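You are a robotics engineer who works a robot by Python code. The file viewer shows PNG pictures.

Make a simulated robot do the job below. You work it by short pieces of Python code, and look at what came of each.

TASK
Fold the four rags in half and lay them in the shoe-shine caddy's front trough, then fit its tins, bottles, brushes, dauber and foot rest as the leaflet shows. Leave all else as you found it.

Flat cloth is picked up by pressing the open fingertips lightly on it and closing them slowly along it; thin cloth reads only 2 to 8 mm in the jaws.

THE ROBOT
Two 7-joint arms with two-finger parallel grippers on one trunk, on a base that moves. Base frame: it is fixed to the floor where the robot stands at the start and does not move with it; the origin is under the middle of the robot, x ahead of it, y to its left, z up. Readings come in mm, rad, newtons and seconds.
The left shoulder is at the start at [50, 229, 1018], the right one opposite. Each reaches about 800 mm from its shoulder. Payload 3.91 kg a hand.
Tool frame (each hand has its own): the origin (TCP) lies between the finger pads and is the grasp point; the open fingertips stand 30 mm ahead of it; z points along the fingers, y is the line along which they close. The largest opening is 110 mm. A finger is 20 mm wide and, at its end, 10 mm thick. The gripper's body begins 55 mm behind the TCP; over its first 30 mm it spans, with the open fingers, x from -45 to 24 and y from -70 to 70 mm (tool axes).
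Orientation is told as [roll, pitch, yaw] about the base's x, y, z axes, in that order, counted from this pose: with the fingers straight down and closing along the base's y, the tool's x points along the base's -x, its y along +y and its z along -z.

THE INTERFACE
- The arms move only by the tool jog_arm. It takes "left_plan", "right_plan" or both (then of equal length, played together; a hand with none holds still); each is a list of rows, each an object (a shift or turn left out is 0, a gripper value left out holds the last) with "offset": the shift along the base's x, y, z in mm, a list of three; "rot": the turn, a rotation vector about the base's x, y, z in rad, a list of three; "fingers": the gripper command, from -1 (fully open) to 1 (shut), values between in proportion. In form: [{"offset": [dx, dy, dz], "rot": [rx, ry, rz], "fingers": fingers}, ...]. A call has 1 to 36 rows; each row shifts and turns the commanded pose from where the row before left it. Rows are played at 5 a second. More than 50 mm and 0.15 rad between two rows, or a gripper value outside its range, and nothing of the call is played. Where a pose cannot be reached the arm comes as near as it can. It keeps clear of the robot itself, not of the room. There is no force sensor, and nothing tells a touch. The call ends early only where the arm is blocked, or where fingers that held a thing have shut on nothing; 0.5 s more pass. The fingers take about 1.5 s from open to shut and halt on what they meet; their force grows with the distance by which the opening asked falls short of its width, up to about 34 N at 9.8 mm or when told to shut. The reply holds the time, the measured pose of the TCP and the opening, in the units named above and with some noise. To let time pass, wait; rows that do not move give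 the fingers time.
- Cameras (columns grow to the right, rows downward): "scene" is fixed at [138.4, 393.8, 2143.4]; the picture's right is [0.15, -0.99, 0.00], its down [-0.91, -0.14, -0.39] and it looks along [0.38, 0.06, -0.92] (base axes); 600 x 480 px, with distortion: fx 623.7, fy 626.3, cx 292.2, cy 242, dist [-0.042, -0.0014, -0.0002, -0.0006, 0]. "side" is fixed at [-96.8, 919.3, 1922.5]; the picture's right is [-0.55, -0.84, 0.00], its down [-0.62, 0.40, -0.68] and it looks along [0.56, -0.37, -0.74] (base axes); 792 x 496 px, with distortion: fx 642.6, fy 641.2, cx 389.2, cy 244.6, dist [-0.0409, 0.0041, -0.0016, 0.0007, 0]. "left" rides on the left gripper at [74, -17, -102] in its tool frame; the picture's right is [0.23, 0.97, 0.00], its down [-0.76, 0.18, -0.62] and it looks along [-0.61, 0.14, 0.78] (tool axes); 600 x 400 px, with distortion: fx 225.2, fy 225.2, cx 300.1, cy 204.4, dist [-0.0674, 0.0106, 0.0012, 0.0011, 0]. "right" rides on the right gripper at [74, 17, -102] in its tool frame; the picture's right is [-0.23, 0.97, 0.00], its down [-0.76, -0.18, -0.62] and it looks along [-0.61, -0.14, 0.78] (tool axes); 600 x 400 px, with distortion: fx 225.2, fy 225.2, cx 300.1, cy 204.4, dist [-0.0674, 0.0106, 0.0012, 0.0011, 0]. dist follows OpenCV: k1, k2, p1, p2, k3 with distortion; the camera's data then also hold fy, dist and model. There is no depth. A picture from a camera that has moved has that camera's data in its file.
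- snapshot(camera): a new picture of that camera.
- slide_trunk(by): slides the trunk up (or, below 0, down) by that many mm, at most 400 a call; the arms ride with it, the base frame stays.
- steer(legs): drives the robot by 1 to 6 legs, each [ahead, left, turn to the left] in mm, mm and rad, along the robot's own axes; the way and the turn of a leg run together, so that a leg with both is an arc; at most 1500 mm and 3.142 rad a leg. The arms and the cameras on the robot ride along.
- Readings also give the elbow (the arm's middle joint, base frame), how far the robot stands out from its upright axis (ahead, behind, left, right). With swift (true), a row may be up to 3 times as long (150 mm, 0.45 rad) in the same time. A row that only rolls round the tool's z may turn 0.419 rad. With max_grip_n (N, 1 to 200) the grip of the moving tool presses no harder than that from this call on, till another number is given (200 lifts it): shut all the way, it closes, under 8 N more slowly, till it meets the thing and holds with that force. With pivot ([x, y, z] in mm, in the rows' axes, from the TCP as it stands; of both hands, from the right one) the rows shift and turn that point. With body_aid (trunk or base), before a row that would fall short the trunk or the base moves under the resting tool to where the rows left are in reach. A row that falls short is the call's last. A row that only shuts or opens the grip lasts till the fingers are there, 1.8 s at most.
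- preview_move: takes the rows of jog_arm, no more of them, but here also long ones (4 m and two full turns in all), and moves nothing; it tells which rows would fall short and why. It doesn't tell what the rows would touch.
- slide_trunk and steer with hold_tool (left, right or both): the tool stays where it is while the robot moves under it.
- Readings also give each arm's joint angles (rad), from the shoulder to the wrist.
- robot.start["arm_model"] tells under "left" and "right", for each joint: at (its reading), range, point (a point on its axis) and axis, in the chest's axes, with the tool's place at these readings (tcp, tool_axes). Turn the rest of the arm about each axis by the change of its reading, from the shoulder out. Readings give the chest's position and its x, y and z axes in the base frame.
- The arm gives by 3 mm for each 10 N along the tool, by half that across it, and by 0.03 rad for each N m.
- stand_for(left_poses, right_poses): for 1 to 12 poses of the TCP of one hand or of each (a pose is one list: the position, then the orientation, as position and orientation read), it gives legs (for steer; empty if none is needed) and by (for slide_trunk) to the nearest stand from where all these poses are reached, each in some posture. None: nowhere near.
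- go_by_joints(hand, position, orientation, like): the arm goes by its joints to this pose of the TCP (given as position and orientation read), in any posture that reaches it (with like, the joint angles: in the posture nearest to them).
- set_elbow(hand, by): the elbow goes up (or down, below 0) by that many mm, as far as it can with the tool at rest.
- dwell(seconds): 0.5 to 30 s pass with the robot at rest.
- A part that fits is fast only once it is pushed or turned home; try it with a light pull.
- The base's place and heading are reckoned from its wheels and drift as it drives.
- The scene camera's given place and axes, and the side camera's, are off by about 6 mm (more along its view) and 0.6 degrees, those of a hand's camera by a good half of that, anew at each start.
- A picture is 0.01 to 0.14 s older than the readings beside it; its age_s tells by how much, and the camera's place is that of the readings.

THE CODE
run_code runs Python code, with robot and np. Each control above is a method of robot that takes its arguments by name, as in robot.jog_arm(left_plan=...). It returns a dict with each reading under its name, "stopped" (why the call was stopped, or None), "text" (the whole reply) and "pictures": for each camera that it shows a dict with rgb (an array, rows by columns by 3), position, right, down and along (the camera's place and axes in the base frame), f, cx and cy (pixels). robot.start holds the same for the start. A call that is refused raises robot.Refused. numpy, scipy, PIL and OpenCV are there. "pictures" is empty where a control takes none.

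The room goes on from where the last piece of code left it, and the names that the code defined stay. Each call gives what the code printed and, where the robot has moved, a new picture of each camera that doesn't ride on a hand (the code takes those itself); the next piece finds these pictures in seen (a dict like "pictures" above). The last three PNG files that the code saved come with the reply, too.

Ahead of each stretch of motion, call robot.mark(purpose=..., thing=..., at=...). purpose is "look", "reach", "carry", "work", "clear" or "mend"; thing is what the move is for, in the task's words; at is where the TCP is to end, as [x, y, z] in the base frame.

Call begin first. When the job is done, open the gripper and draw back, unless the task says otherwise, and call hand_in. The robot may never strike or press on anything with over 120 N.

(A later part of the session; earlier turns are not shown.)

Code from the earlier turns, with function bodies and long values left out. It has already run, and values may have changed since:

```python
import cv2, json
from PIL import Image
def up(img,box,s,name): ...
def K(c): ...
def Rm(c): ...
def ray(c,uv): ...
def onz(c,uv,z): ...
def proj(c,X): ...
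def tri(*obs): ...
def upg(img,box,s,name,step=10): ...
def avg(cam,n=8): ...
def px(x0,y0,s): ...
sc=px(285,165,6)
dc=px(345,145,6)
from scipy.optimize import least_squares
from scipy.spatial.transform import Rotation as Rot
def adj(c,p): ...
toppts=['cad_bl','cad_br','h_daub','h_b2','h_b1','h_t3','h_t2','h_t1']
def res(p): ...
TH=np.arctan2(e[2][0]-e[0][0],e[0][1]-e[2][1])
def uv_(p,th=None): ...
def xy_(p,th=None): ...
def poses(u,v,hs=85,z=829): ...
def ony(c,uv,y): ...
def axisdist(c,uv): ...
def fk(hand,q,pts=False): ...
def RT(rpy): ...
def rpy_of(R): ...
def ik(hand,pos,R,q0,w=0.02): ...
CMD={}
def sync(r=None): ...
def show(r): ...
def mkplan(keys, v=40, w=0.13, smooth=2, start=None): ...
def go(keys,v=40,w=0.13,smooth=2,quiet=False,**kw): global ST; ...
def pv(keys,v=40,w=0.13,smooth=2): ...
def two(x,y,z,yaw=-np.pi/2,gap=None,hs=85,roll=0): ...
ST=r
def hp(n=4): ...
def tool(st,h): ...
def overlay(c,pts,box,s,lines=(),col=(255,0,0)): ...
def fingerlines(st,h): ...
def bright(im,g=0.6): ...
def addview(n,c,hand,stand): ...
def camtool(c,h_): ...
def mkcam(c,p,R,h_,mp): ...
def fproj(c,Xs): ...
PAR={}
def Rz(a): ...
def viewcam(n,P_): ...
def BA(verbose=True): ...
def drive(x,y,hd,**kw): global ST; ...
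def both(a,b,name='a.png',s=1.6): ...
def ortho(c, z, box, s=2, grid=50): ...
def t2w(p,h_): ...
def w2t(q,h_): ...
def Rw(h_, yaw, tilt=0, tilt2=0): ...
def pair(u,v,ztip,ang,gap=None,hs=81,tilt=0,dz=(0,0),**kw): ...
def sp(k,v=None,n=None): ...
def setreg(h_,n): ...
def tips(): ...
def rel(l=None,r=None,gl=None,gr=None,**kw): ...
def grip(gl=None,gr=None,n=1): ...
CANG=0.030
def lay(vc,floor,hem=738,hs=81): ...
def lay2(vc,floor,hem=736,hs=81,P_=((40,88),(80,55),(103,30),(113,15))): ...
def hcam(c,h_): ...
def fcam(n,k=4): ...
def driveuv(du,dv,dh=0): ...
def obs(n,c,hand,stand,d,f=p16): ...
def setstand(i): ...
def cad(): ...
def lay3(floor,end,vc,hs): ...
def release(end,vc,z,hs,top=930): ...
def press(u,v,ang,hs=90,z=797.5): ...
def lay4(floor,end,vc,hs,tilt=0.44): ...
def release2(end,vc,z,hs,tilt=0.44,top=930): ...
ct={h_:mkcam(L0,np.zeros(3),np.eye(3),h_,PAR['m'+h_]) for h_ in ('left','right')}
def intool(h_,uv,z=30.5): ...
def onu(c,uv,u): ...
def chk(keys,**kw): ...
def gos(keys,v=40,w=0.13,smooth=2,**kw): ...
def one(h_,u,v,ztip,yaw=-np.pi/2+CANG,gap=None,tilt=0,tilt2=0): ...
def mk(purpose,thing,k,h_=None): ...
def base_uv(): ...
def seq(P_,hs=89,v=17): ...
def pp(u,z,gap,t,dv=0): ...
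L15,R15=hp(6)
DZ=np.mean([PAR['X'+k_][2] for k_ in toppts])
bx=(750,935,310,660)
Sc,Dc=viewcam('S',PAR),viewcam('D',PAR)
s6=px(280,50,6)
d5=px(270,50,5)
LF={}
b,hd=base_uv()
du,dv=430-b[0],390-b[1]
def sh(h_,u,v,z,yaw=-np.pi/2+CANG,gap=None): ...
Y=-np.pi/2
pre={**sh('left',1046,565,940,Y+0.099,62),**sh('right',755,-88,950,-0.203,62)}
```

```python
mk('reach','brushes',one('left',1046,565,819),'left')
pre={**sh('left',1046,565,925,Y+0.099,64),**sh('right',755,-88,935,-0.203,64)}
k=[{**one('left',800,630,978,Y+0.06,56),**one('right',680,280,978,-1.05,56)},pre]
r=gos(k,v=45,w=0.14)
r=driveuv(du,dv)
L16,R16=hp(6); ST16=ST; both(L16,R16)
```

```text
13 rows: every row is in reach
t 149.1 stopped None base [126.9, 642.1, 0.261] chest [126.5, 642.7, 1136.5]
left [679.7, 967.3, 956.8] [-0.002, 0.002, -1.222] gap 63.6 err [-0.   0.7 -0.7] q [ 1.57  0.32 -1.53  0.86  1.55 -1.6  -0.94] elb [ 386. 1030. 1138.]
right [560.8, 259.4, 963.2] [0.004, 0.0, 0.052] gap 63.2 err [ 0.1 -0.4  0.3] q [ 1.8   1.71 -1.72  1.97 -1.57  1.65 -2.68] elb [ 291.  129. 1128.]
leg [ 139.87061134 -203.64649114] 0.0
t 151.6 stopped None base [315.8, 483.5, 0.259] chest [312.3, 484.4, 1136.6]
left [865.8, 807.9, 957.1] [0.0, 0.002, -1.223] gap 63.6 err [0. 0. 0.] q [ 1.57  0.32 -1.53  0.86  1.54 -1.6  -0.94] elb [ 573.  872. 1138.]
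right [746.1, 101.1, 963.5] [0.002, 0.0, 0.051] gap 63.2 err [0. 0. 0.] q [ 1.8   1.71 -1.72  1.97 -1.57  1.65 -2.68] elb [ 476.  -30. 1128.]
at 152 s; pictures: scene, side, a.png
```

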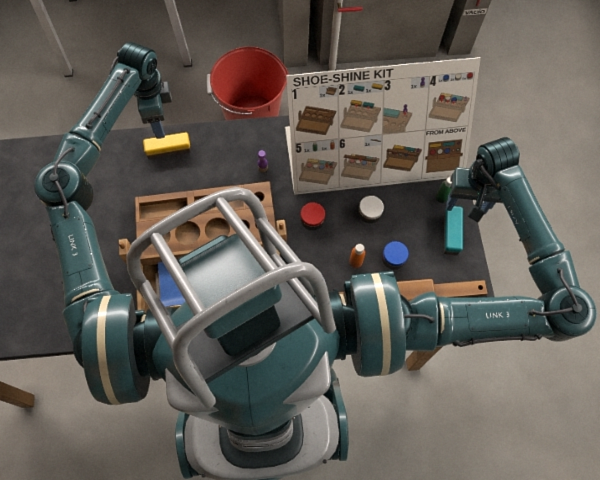

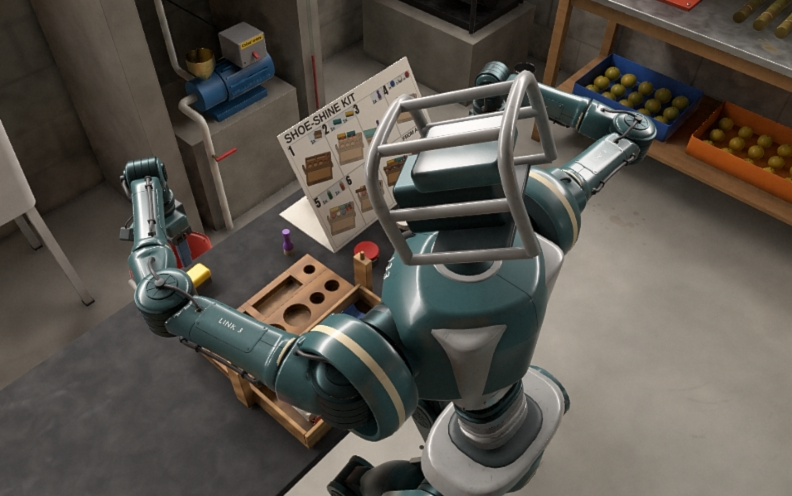

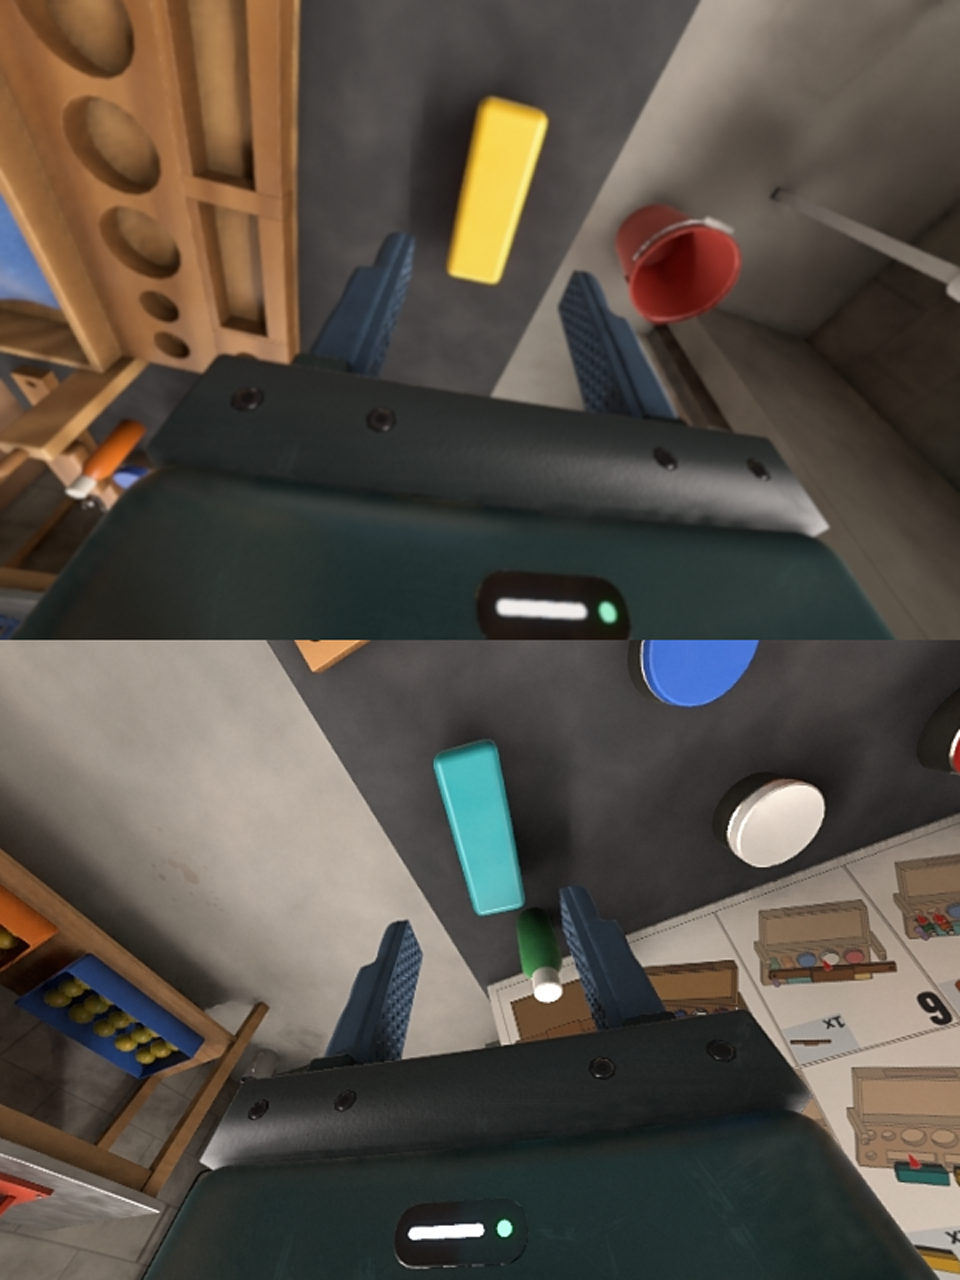

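```python
from scipy.ndimage import map_coordinates, gaussian_filter
def W3(P_):
    P_=np.atleast_2d(np.array(P_,float)); return P_@Rz(TH).T
def circ(u,v,z,r,n=48,a0=0,a1=2*np.pi):
    a=np.linspace(a0,a1,n); return np.c_[u+r*np.cos(a),v+r*np.sin(a),np.full(n,z)]
def seg(a,b,n=None,trim=0):
    a,b=np.array(a,float),np.array(b,float); L_=np.linalg.norm(b-a); n=n or max(4,int(round(L_/4))); t=np.linspace(trim/L_,1-trim/L_,n)[:,None]; return a+(b-a)*t
def rect(u,v,z,lu,lv,ang,trim=3,n=(10,24)):
    R=Rz(ang); C=[np.array([u,v,z])+R@[su*lu/2,sv*lv/2,0] for su,sv in ((-1,-1),(1,-1),(1,1),(-1,1))]
    return [seg(C[i],C[(i+1)%4],n[i%2],trim) for i in range(4)]
def gmask(h_,gap,extra=()):
    M=np.zeros((400,600),np.uint8); c=ct[h_]
    body=np.array([(131,217),(486,268),(524,330),(565,400),(0,400),(0,392),(86,284)] if h_=='left' else [(147,273),(470,227),(512,288),(600,385),(600,400),(75,400),(122,324)],np.int32)
    cv2.fillPoly(M,[body],1)
    for s in (-1,1):
        P_=np.array([(x,s*(gap/2+y),z) for x in (-11,11) for y,z in ((-0.5,31),(11.5,31),(17.5,15),(22,-50),(-0.5,-50))])
        cv2.fillConvexPoly(M,cv2.convexHull(fproj(c,P_).astype(np.int32)),1)
    for P_ in extra: cv2.fillConvexPoly(M,cv2.convexHull(fproj(c,np.array(P_)).astype(np.int32)),1)
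    return cv2.dilate(M,np.ones((5,5),np.uint8))
def edgefit(c,model,p0,sig,mask=None,rngs=(6,4,2.5,2),frame=W3,minc=2.0,show=None,camfn=None):
    img=gaussian_filter(np.sqrt(c['rgb'].astype(float)/255)*255,(0.6,0.6,0)); p=np.array(p0,float); p0=p.copy(); sig=np.array(sig,float); H,Wd=img.shape[:2]
    pr=lambda p:[fproj(c,frame(cv)) for cv in model(p)]
    for rg in rngs:
        Q=pr(p); q=np.vstack(Q); t=np.vstack([np.gradient(a,axis=0) for a in Q]); t/=np.linalg.norm(t,axis=1)[:,None]+1e-9; nn=np.c_[-t[:,1],t[:,0]]
        ok=(q[:,0]>3)&(q[:,0]<Wd-4)&(q[:,1]>3)&(q[:,1]<H-4)
        if mask is not None:
            qi=np.clip(np.round(q),[0,0],[Wd-1,H-1]).astype(int); ok&=mask[qi[:,1],qi[:,0]]==0
        s=np.arange(-rg-1,rg+1.01,0.25); pts=q[:,None,None,:]+nn[:,None,None,:]*s[None,:,None,None]+t[:,None,None,:]*np.array([-1,0,1.])[None,None,:,None]
        prof=np.stack([map_coordinates(img[...,ch],[pts[...,1],pts[...,0]],order=1,mode='nearest').mean(2) for ch in range(3)],-1)
        g=np.linalg.norm(prof[:,4:]-prof[:,:-4],axis=-1); ss=s[2:-2]
        j=np.argmax(g*np.exp(-0.5*(ss/rg)**2),1); ii=np.arange(len(j))
        for _ in range(4): # climb to the true peak
            j=np.clip(j,1,len(ss)-2); j=j+(g[ii,j+1]>g[ii,j])*1-((g[ii,j-1]>g[ii,j])&(g[ii,j+1]<=g[ii,j]))*1
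        ok&=(j>0)&(j<len(ss)-1); j=np.clip(j,1,len(ss)-2)
        a,b_,c_=g[ii,j-1],g[ii,j],g[ii,j+1]; off=ss[j]+0.25*np.clip(0.5*(a-c_)/(a-2*b_+c_-1e-9),-1,1)
        ok&=b_>minc; w=np.clip(b_/12,0.15,1)*ok; tg=q+nn*off[:,None]
        f=lambda p:np.r_[w*np.sum((np.vstack(pr(p))-tg)*nn,1)/0.5,(p-p0)/sig]
        p=least_squares(f,p,loss='soft_l1' if rg>3 else 'cauchy',f_scale=1.0,x_scale=sig).x
    e=np.sum((np.vstack(pr(p))-tg)*nn,1)[ok]
    info=dict(n=int(ok.sum()),med=round(float(np.median(np.abs(e))),2) if ok.any() else None,curves=[frame(cv) for cv in model(p)],tg=tg[ok])
    return p,info
def draw(c,infos,box,s,g=0.75):
    c=dict(c);c['rgb']=bright(c['rgb'],g)
    return overlay(c,[],box,s,[cv for i in infos for cv in i['curves']],col=(255,0,0))
# caddy model in its own frame (origin: middle tin hole row)
C_ORG=np.array([805.9,524.2,0]); C_ANG=0.031
def tocad(p): return Rz(-C_ANG)@(np.array(list(p)+[0])[:3]-C_ORG)
HOLE={k:tocad(p)[:2] for k,p in dict(t1=(803.8,593.0),t2=(805.9,524.2),t3=(808.1,455.4),b1=(809.9,396.3),b2=(811.3,351.3),d=(881.4,353.4),s1=(874.0,578.1),s2=(878.2,447.9)).items()}
print({k:np.round(v,1) for k,v in HOLE.items()},tocad((909.3,644)),tocad((919.2,324.6)),tocad(uv_(PAR['XpegL'])),tocad(uv_(PAR['XpegR'])))
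RAD=dict(t1=29.1,t2=29.1,t3=29.1,b1=16.3,b2=16.3,d=13.5)
def cadcurves(skip=()):
    cs=[circ(*HOLE[k],DZ,RAD[k],40 if k[0]=='t' else 24) for k in RAD if k not in skip]
    for k in ('s1','s2'):
        if k not in skip: r_=rect(*HOLE[k],DZ,41,113.6,0,2); cs+=[r_[0],r_[1],r_[2]]
    cs+=[seg((107.1,116,DZ),(107.1,-202,DZ),50,2),seg((107.1,116.5,DZ),(-30,116.5,DZ),24,2),seg((107.1,-203,DZ),(-30,-203,DZ),24,2)]
    return cs
def cadT(p,P_):
    R=Rot.from_rotvec([p[4],p[5],0]).as_matrix()@Rz(C_ANG+p[3]); return (np.atleast_2d(P_)-[0,0,DZ])@R.T+C_ORG+[p[0],p[1],DZ+p[2]]
def fitcad(c,mask,skip=(),p0=np.zeros(6),rngs=(7,4,2.5,2)):
    cs=cadcurves(skip); return edgefit(c,lambda p:[cadT(p,a) for a in cs],p0,[6,6,3,.015,.005,.005],mask,rngs)
cL,cR=hcam(L16,'left'),hcam(R16,'right')
pc,ic=fitcad(cL,gmask('left',64)); print('caddy',np.round(pc,3),ic['n'],ic['med'])
brush=lambda p:rect(p[0],p[1],835.0,p[3],p[4],p[2],5)
pY,iY=edgefit(cL,brush,[1046.5,564.7,0.099,37,110],[10,10,.05,2,2],gmask('left',64),(9,6,3,2));print('yellow',np.round(pY,3),iY['n'],iY['med'])
pT,iT=edgefit(cR,brush,[755,-88,-0.203+np.pi/2,37,110],[10,10,.05,2,2],gmask('right',64),(9,6,3,2));print('teal',np.round(pT,3),iT['n'],iT['med'])
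Image.fromarray(draw(cL,[ic,iY],(0,0,400,250),3)).save('a.png')
Image.fromarray(draw(cR,[iT],(240,40,400,250),5)).save('b.png')
up(R16['rgb'][::-1,::-1].copy(),(0,20,200,290),5,'c.png')
```

```text
{'t1': array([ 0. , 68.8]), 't2': array([0., 0.]), 't3': array([  0.1, -68.8]), 'b1': array([   0., -128.]), 'b2': array([   0., -173.]), 'd': array([  70.2, -173.1]), 's1': array([69.7, 51.8]), 's2': array([ 69.9, -78.5])} [107.06352548 116.53755408   0.        ] [ 107.05895471 -203.01583735    0.        ] [-58.01436153 125.69573222 944.25167277] [ -58.99460481 -210.29566724  943.68721218]
caddy [ 0.673 -0.062 -0.92  -0.002 -0.001  0.002] 264 0.25
yellow [1044.767  565.       0.093   38.872  112.336] 68 0.1
teal [751.275 -84.967   1.365  38.024 107.145] 68 0.1
at 152 s; pictures: a.png, b.png, c.png
```

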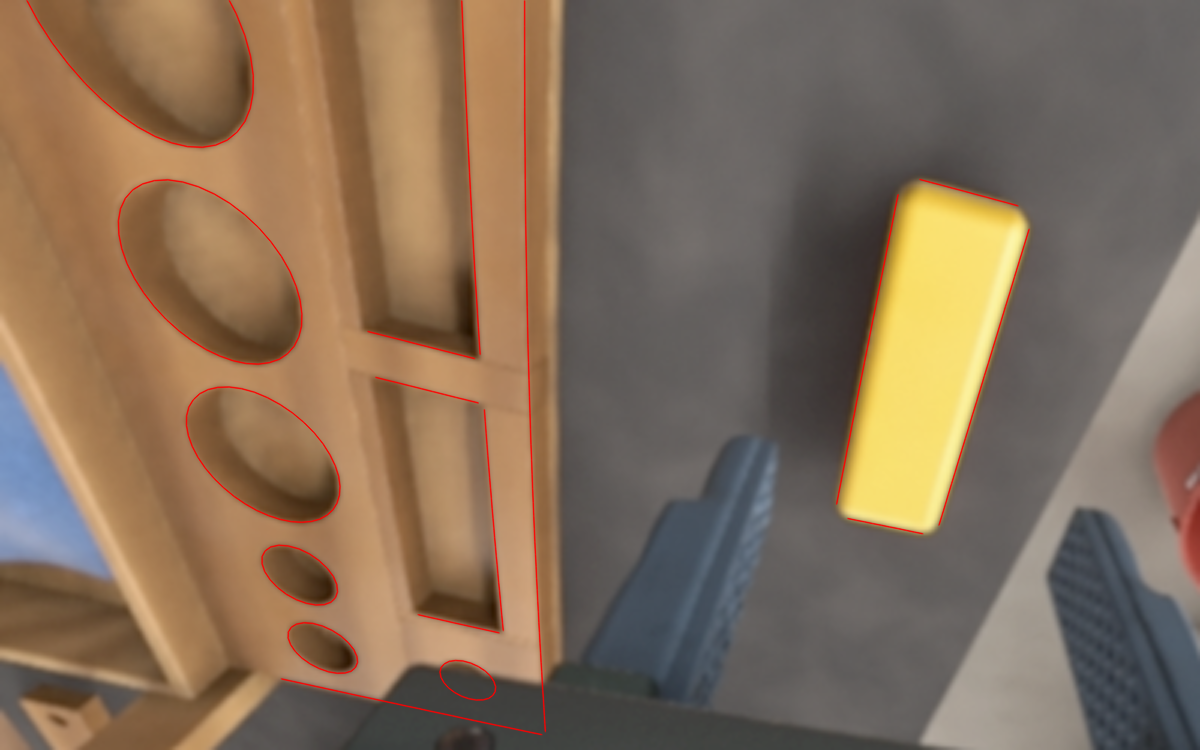

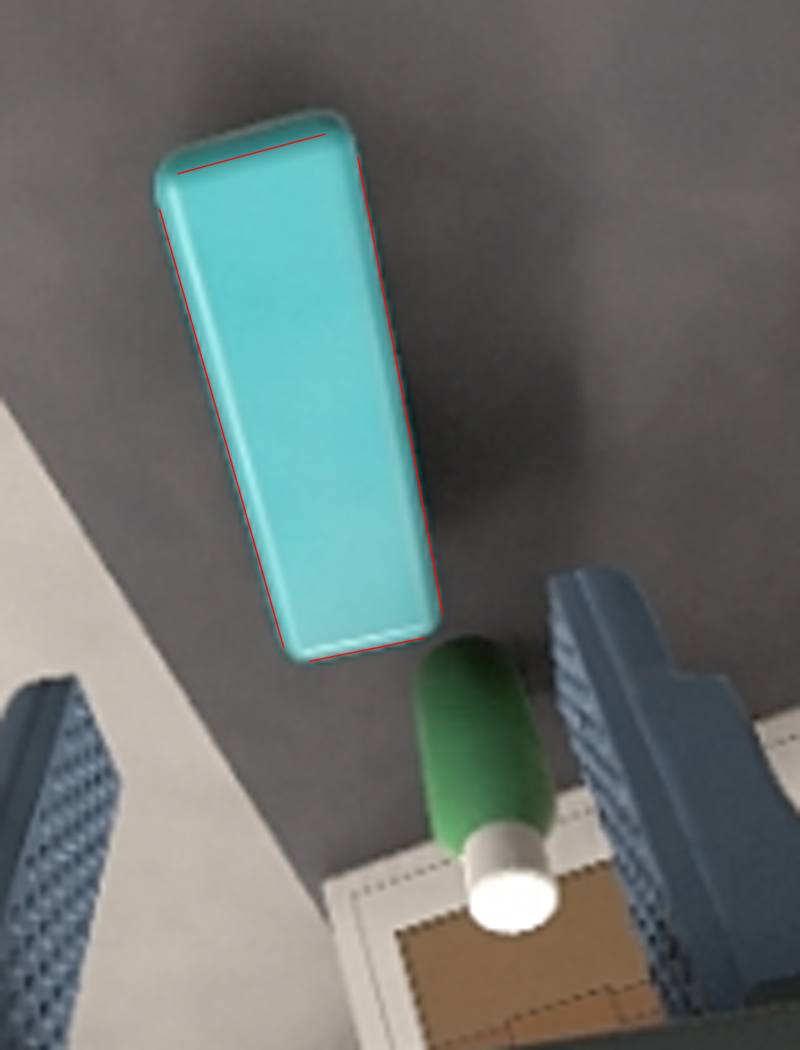

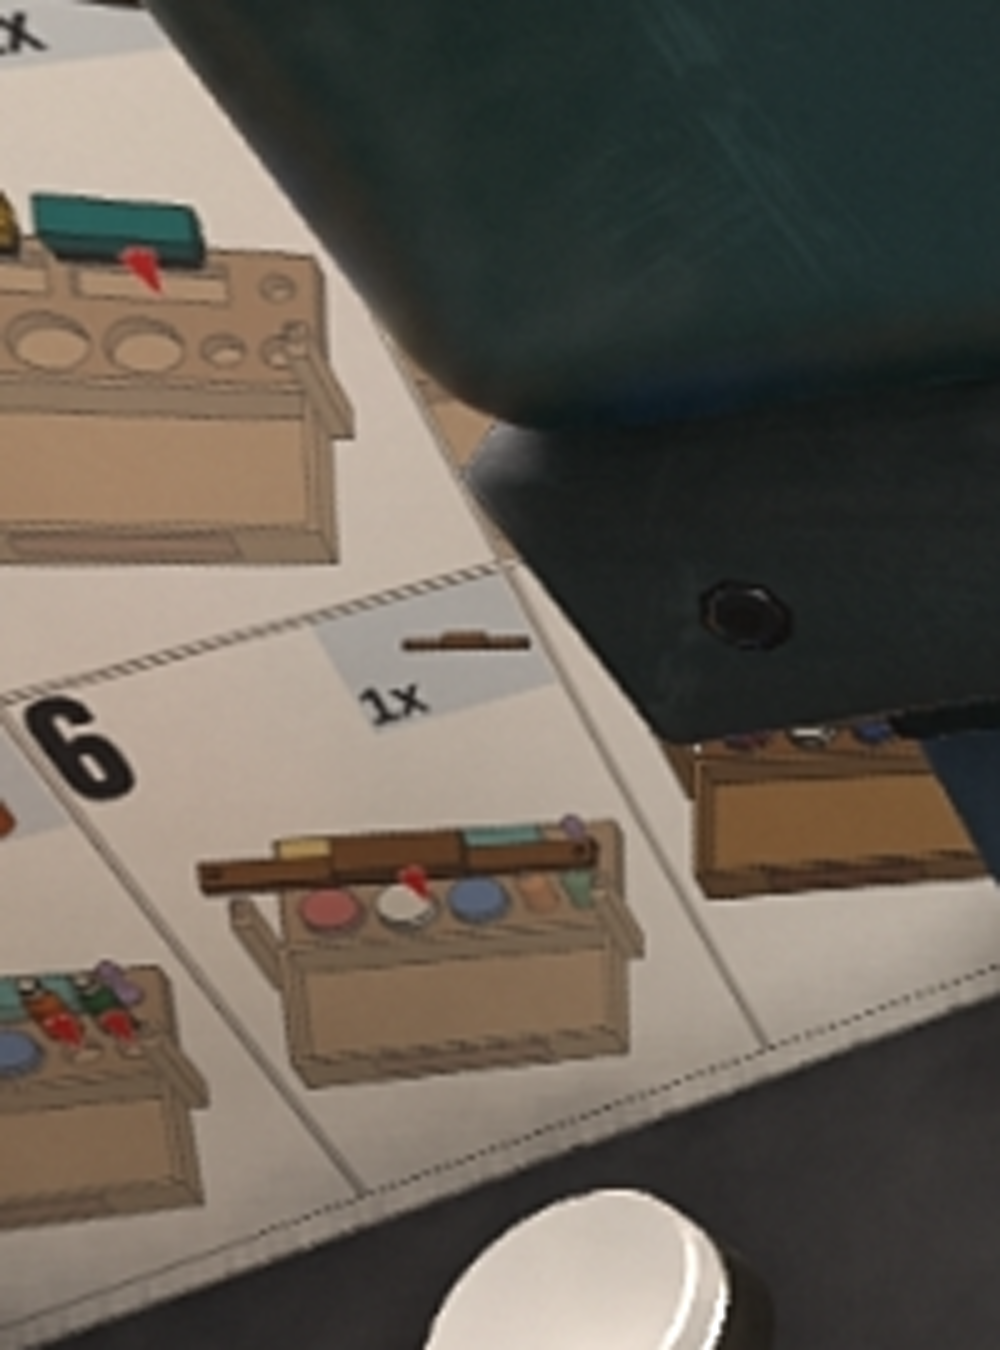

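```python
gY=(1044.8,564.4,0.095); gT=(749.7,-84.6,-0.205)
def bg(z,gap=None): return {**one('left',gY[0],gY[1],z,Y+gY[2],gap),**one('right',gT[0],gT[1],z,gT[2],gap)}
r=gos([bg(865,58),sp(bg(820,56),20)])
La,Ra=hp(4)
def intoolcam(c,h_):
    d=dict(ct[h_]);d['rgb']=c['rgb'];return d
ident=lambda P_:np.atleast_2d(P_)
def brushtool(c,h_,gap,ztop=15.0):
    md=lambda p:(lambda r_:[r_[0],r_[2],seg(r_[1][0],r_[1][-1],10)+[0,0,0]])(rect(p[0],p[1],p[3],110.5,38.2,p[2],5,n=(28,10)))
    return edgefit(intoolcam(c,h_),md,[0,0,0,ztop],[3,3,.03,2],gmask(h_,gap),(9,6,3,2),frame=ident)
a,ia=brushtool(La,'left',56);b_,ib=brushtool(Ra,'right',56);print(np.round(a,3),ia['med'],np.round(b_,3),ib['med'])
Image.fromarray(np.hstack([draw(intoolcam(La,'left'),[ia],(220,20,400,260),4),draw(intoolcam(Ra,'right'),[ib],(210,20,390,260),4)])).save('a.png')
```

```text
7 rows: every row is in reach
t 153.4 stopped None base [316.0, 483.3, 0.259] chest [312.8, 484.1, 1136.5]
left [867.6, 806.0, 852.0] [0.0, 0.003, -1.223] gap 57.7 err [ 0.4 -0.  -0.5] q [ 1.4   0.28 -1.54  0.78  1.46 -1.44 -0.98] elb [ 575.  859. 1084.]
right [743.3, 101.2, 847.1] [0.005, 0.002, 0.051] gap 56.9 err [ 0.2 -0.8 -0.8] q [ 1.57  1.67 -1.9   1.93 -1.68  1.26 -2.66] elb [ 488.  -28. 1130.]
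[ 2.007  0.372  0.    12.563] 0.11 [ 2.01   0.194 -0.005 14.299] 0.09
at 153 s; pictures: scene, side, a.png
```

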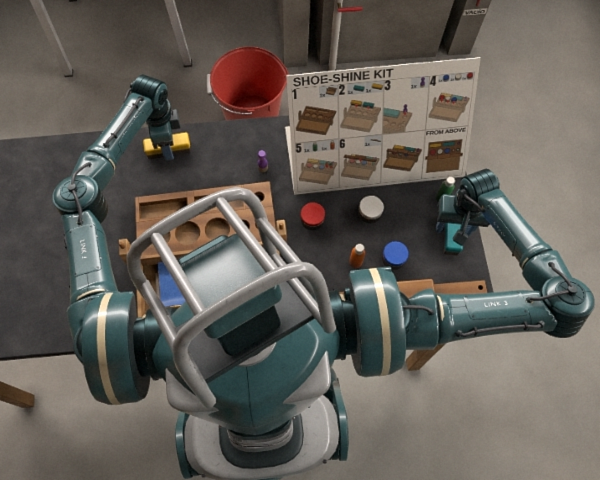

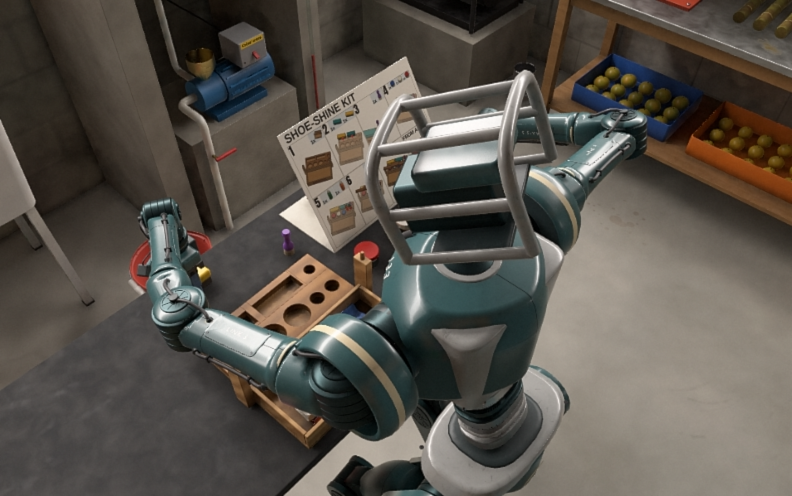

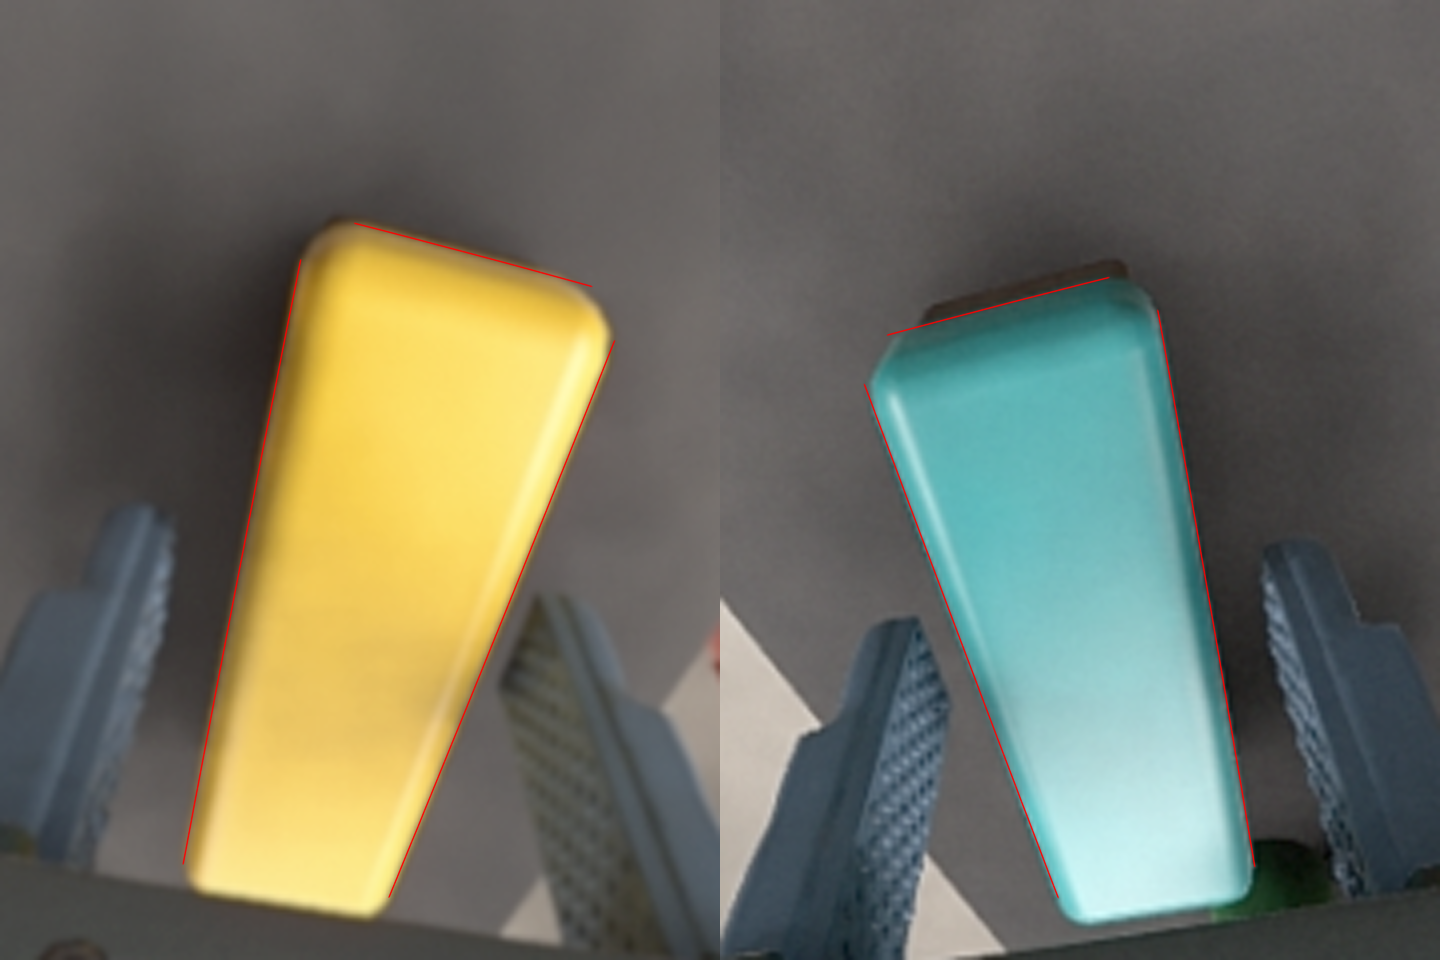

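```python
r=go([grip(20,20)],smooth=0)
PC={'left':np.r_[pc[:4],0,0],'right':np.r_[pc[:4],0,0]}
def target(h_,k): return cadT(PC[h_],[HOLE[k][0],HOLE[k][1],DZ])[0]
t1=target('left','s1'); print(t1)
mk('carry','yellow brush to the left slot',one('left',t1[0],t1[1],829),'left')
k=[sp({**one('left',gY[0]-2,gY[1],850,Y+gY[2]),**one('right',gT[0],gT[1],865,gT[2])},22),
   {**one('left',1000,568,882,Y+0.08),**one('right',752,-75,938,-0.3)},
   {**one('left',895,576,878,Y+CANG),**one('right',790,80,942,-1.1)},
   {**one('left',t1[0],t1[1],858,Y+CANG+PC['left'][3]),**one('right',822,180,940,Y+CANG)}]
r=gos(k)
La,Ra=hp(6)
a,ia=brushtool(La,'left',38);b_,ib=brushtool(Ra,'right',38);print(np.round(a,3),ia['med'],np.round(b_,3),ib['med'])
def boxpts(x,y,z0,z1): return [(sx*x,sy*y,z) for sx in (-1,1) for sy in (-1,1) for z in (z0,z1)]
cL=hcam(La,'left')
pc,ic=fitcad(cL,gmask('left',38,[boxpts(56,20,11,53)]),p0=PC['left']); print('caddy',np.round(pc,3),ic['n'],ic['med'])
Image.fromarray(draw(cL,[ic],(50,0,500,280),3)).save('a.png')
```

```text
t 154.1 stopped None base [316.0, 483.3, 0.259] chest [312.8, 484.0, 1136.6]
left [867.7, 805.7, 852.2] [0.002, 0.002, -1.223] gap 37.1 err [ 0.5 -0.3 -0.3] q [ 1.4   0.28 -1.54  0.78  1.46 -1.44 -0.98] elb [ 575.  859. 1084.]
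right [743.4, 101.3, 847.2] [0.005, 0.002, 0.051] gap 37.1 err [ 0.3 -0.7 -0.7] q [ 1.57  1.67 -1.9   1.93 -1.68  1.26 -2.66] elb [ 488.  -28. 1130.]
[874.77947972 577.90297779 822.50533077]
18 rows: every row is in reach
t 158.2 stopped None base [316.0, 483.3, 0.259] chest [312.8, 484.0, 1136.3]
left [699.2, 775.4, 889.8] [0.002, 0.0, -1.292] gap 37.1 err [-0.  -1.  -0.7] q [ 1.44  0.78 -1.58  1.83  1.45 -1.49 -0.5 ] elb [ 475.  975. 1105.]
right [746.7, 375.8, 967.9] [0.002, 0.0, -1.29] gap 37.1 err [-0.1 -0.5  0. ] q [ 1.77  0.97 -1.73  2.08 -1.47  1.52 -0.49] elb [ 664.   87. 1170.]
[ 2.324  0.856 -0.038 13.184] 0.44 [ 0.895  0.424 -0.014 20.208] 0.23
caddy [ 2.22  -0.854  0.337 -0.001 -0.001 -0.003] 96 0.26
at 158 s; pictures: scene, side, a.png
```

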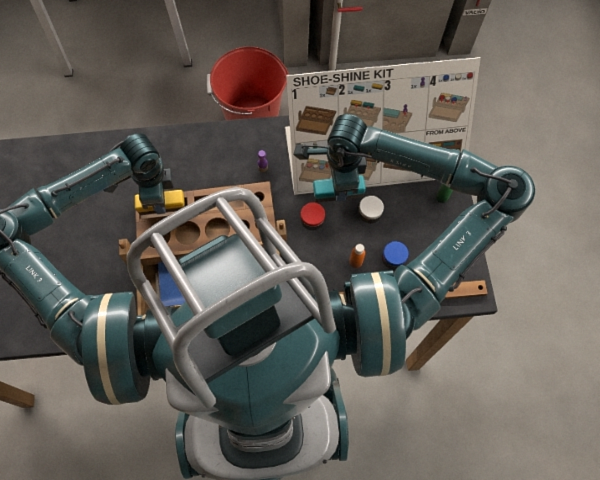

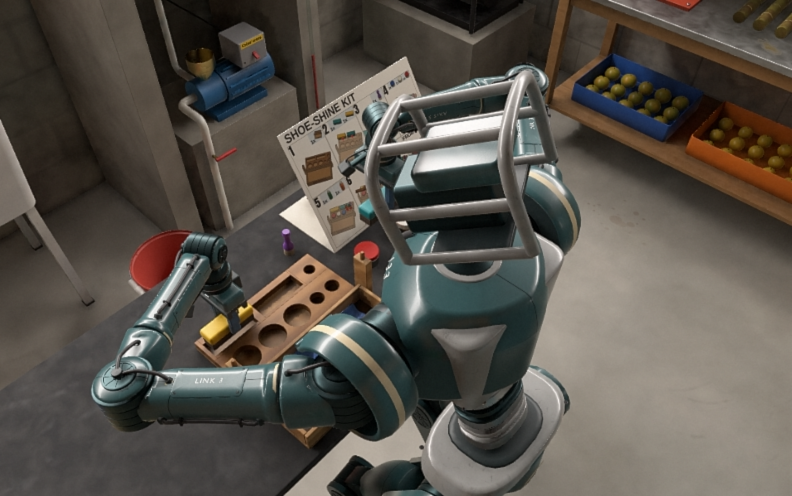

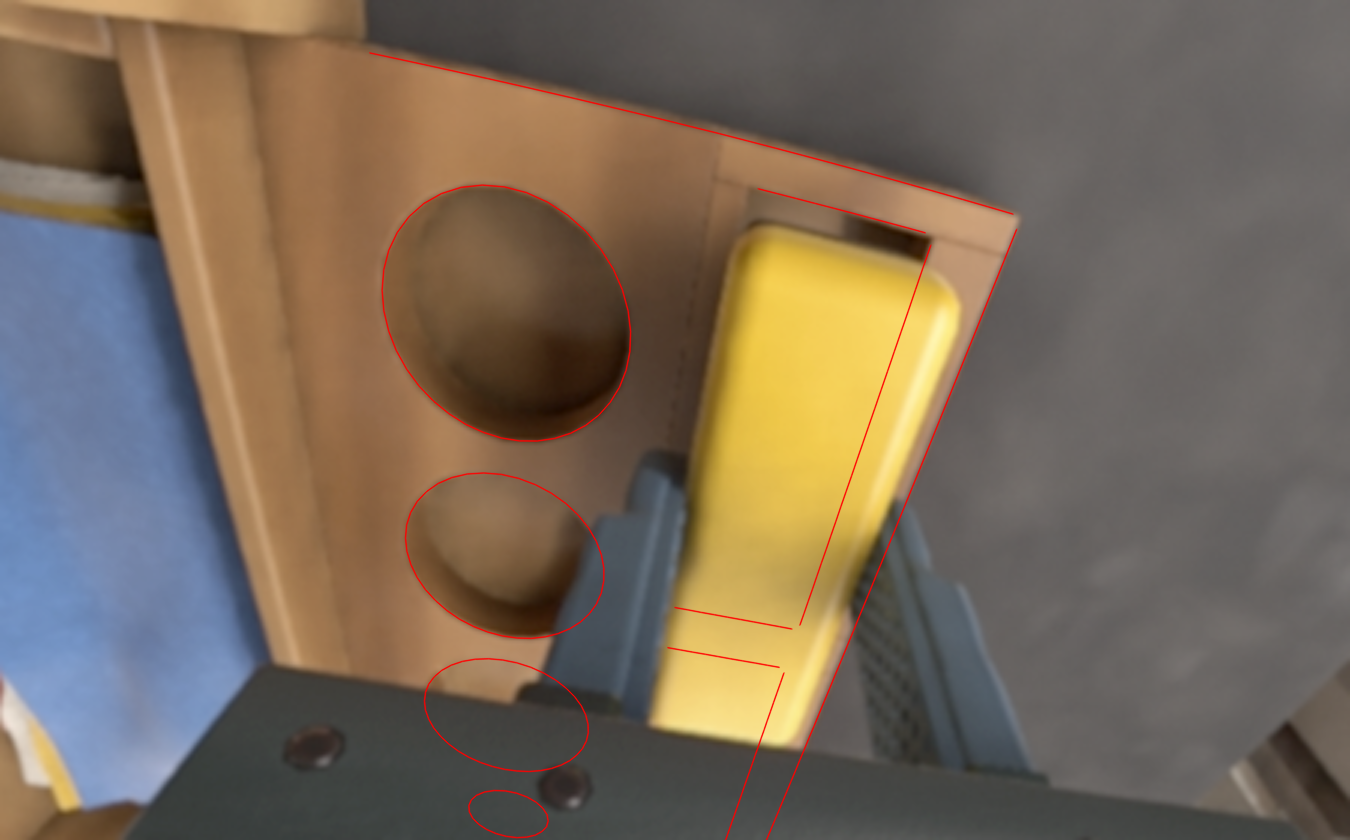

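```python
def zerr(h_): return ST[h_+'_position'][2]-CMD[h_][0][2]
def insert(h_,uv,yaw,z_entry,z_home,press=4,thing=''):
    r=gos([sp(one(h_,uv[0],uv[1],z_entry+6,yaw),n=1),sp(one(h_,uv[0],uv[1],z_entry-4.5,yaw),6)],smooth=1)
    if zerr(h_)>2.0: print('BLOCKED at entry'); return False
    r=gos([sp(one(h_,uv[0],uv[1],z_home-press,yaw),5)],smooth=1); tips(); return True
PC['left']=np.r_[pc[:4],0,0]; t1=target('left','s1')
Image.fromarray(np.hstack([draw(intoolcam(La,'left'),[],(220,20,400,260),4),draw(intoolcam(Ra,'right'),[dict(curves=rect(2.0,0,14.3,110.5,38.2,0,5))],(210,20,390,260),4)])).save('b.png')
insert('left',t1,Y+CANG+pc[3],845.5,829.5)
La,_=hp(2); up(La['rgb'],(150,0,450,260),4,'a.png')
```

```text
4 rows: every row is in reach
t 159.3 stopped None base [316.0, 483.3, 0.259] chest [312.9, 483.9, 1136.2]
left [700.8, 775.1, 873.7] [0.002, 0.0, -1.292] gap 37.1 err [-0.1 -1.   0.2] q [ 1.41  0.77 -1.6   1.81  1.42 -1.47 -0.5 ] elb [ 476.  973. 1098.]
right [746.8, 375.9, 967.4] [0.002, 0.0, -1.29] gap 37.1 err [ 0.  -0.4 -0.5] q [ 1.77  0.97 -1.73  2.08 -1.48  1.52 -0.49] elb [ 664.   87. 1170.]
5 rows: every row is in reach
t 160.4 stopped None base [316.0, 483.3, 0.259] chest [312.6, 483.8, 1136.3]
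left [701.6, 775.5, 859.8] [0.002, 0.0, -1.292] gap 37.1 err [ 0.7 -0.6  1.8] q [ 1.38  0.76 -1.61  1.79  1.4  -1.44 -0.51] elb [ 477.  971. 1091.]
right [746.6, 375.7, 967.6] [0.002, 0.0, -1.29] gap 37.1 err [-0.2 -0.6 -0.3] q [ 1.77  0.97 -1.73  2.08 -1.48  1.52 -0.49] elb [ 664.   87. 1170.]
left tip [876.9 576.4 827.3]
right tip [821.8 179.5 939.7]
at 160 s; pictures: scene, side, b.png, a.png
```

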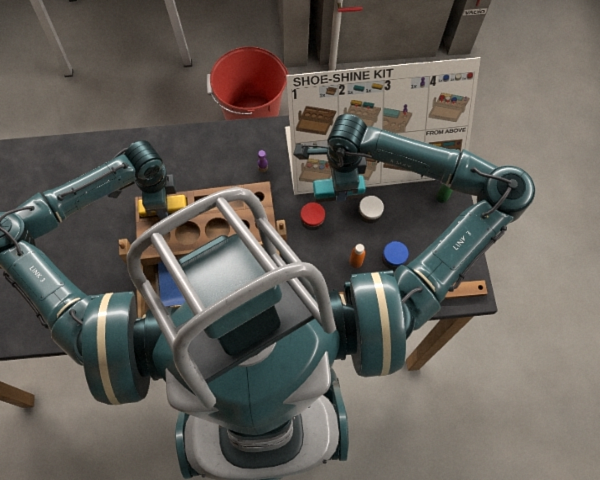

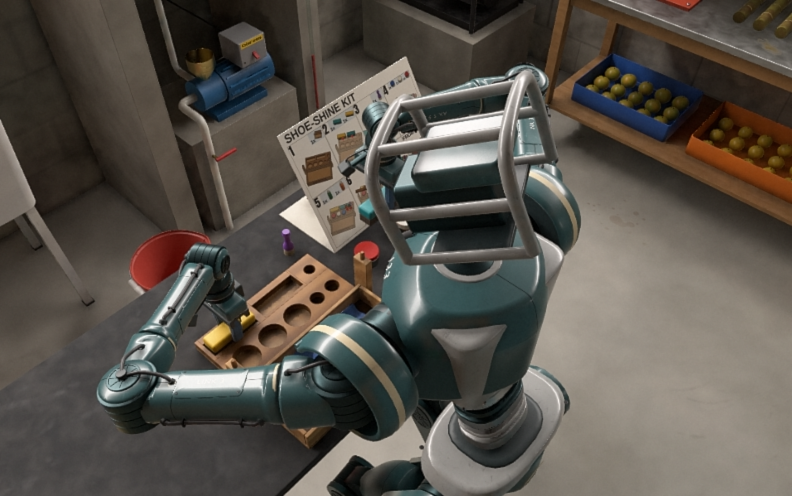

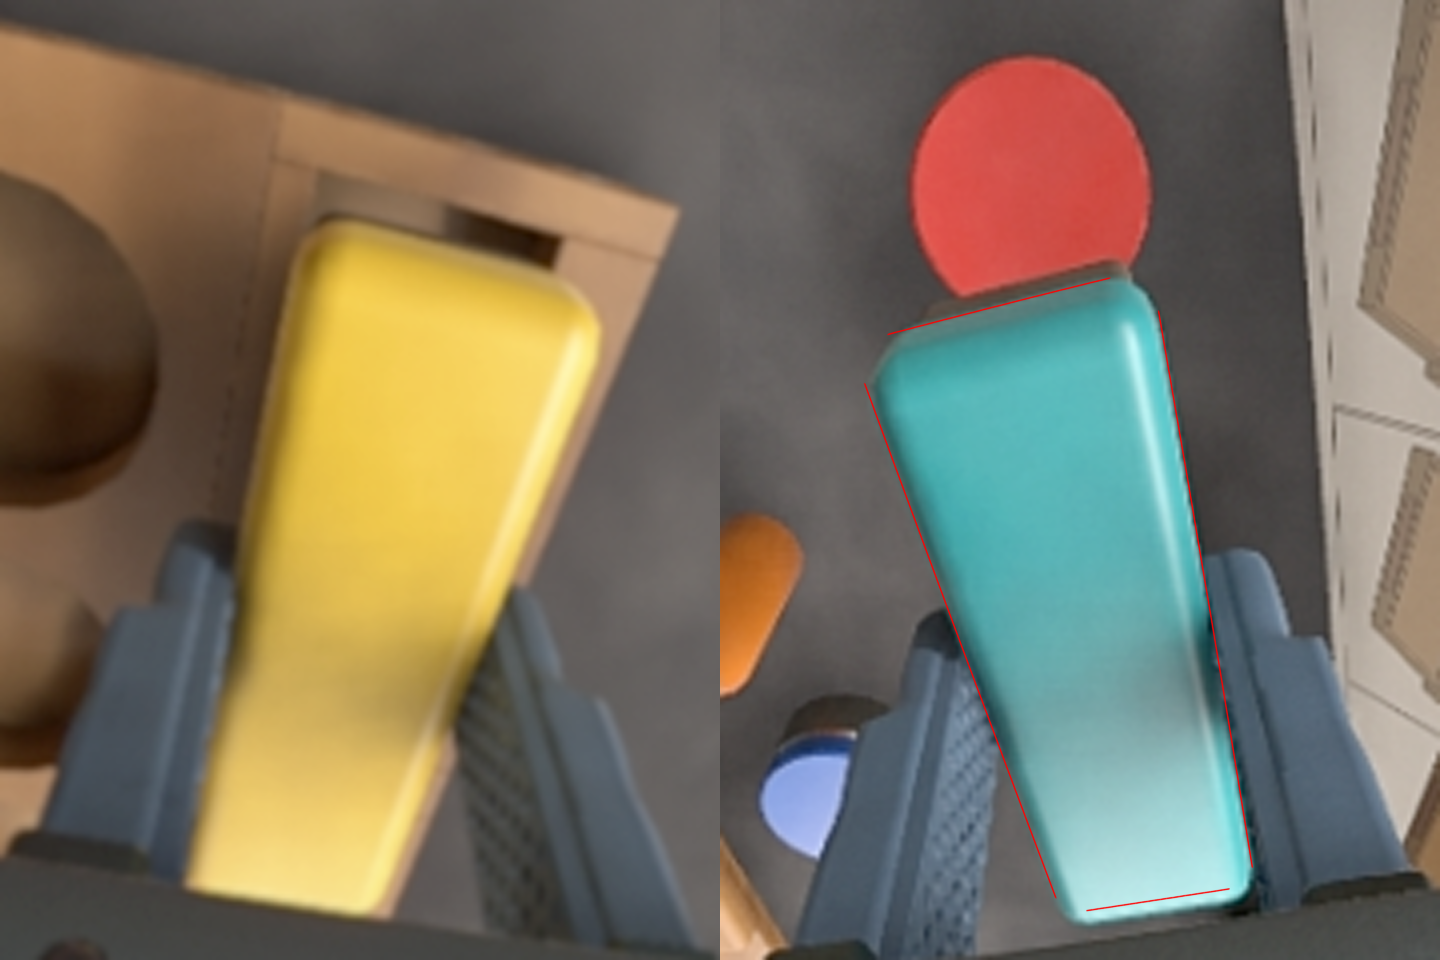

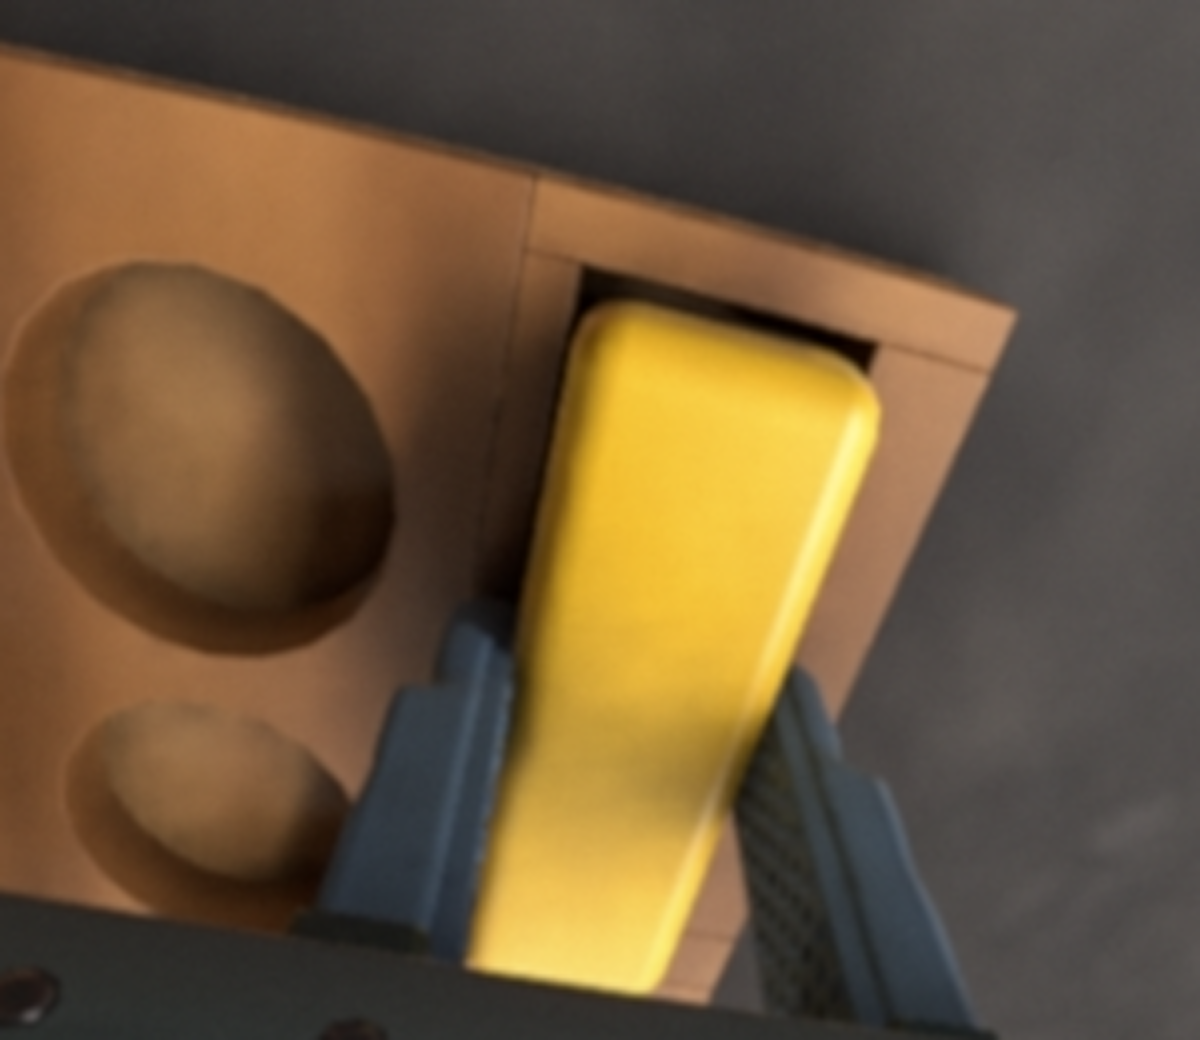

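```python
yw=Y+CANG+pc[3]
mk('work','yellow brush (press home, light pull)',one('left',t1[0],t1[1],827),'left')
r=go([sp(one('left',t1[0],t1[1],819.5,yw),n=2)],smooth=0,quiet=True); print(zerr('left'),ST['left_finger_gap']); tips()
r=go([sp(one('left',t1[0],t1[1],830.5,yw),n=3)],smooth=0,quiet=True); print(zerr('left'),ST['left_finger_gap']); tips()
Lb,_=hp(2); Image.fromarray(np.hstack([cv2.resize(x['rgb'][0:260,200:420],None,fx=3,fy=3,interpolation=cv2.INTER_CUBIC) for x in (La,Lb)])).save('a.png')
```

```text
7.82199072426215 37.1
left tip [877.1 576.4 827.3]
right tip [821.3 179.5 939.5]
-0.4780092757378043 37.1
left tip [876.8 576.7 830. ]
right tip [822.1 179.6 939.6]
at 162 s; pictures: scene, side, a.png
```

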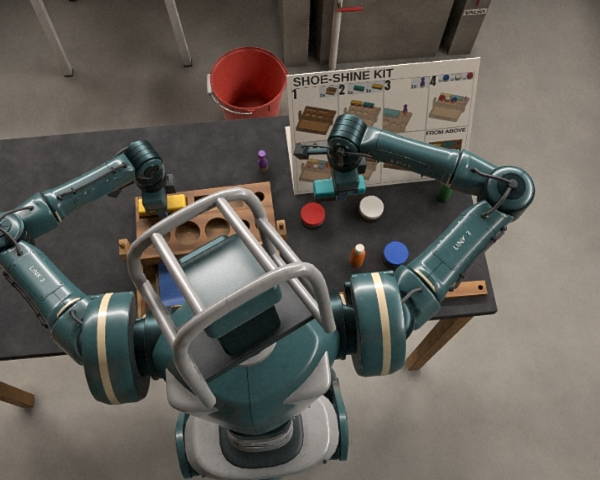

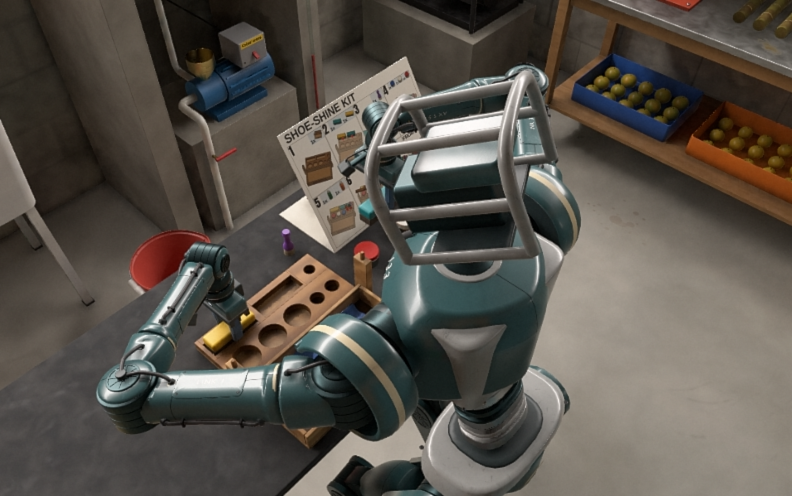

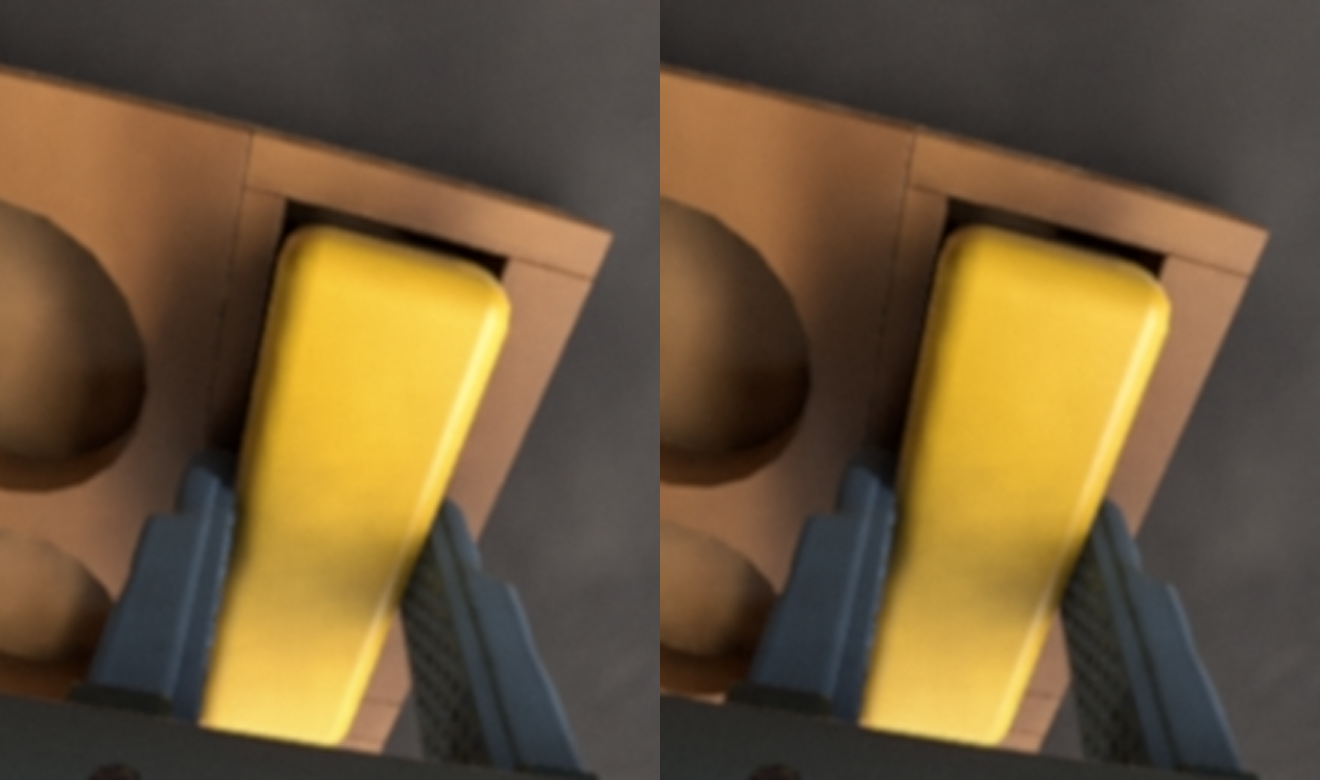

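```python
r=go([sp(one('left',t1[0],t1[1],824,yw),n=2),sp(one('left',t1[0],t1[1],812,yw),n=4)],smooth=0,quiet=True); print(r['stopped'],zerr('left'),ST['left_finger_gap']); tips()
if r['stopped']: sync(ST); CMD['left'][2]=CMD['right'][2]=20
r=go([sp(one('left',t1[0],t1[1],830,yw),n=3)],smooth=0,quiet=True); print(zerr('left'),ST['left_finger_gap']); tips()
Lb,_=hp(2); Image.fromarray(np.hstack([cv2.resize(x['rgb'][0:260,200:420],None,fx=3,fy=3,interpolation=cv2.INTER_CUBIC) for x in (La,Lb)])).save('a.png')
```

```text
None 15.121990724262218 37.1
left tip [876.6 576.7 827.1]
right tip [820.1 179.4 940. ]
-0.07800927573782701 37.1
left tip [876.5 576.5 829.9]
right tip [822.1 179.4 940.1]
at 165 s; pictures: scene, side, a.png
```

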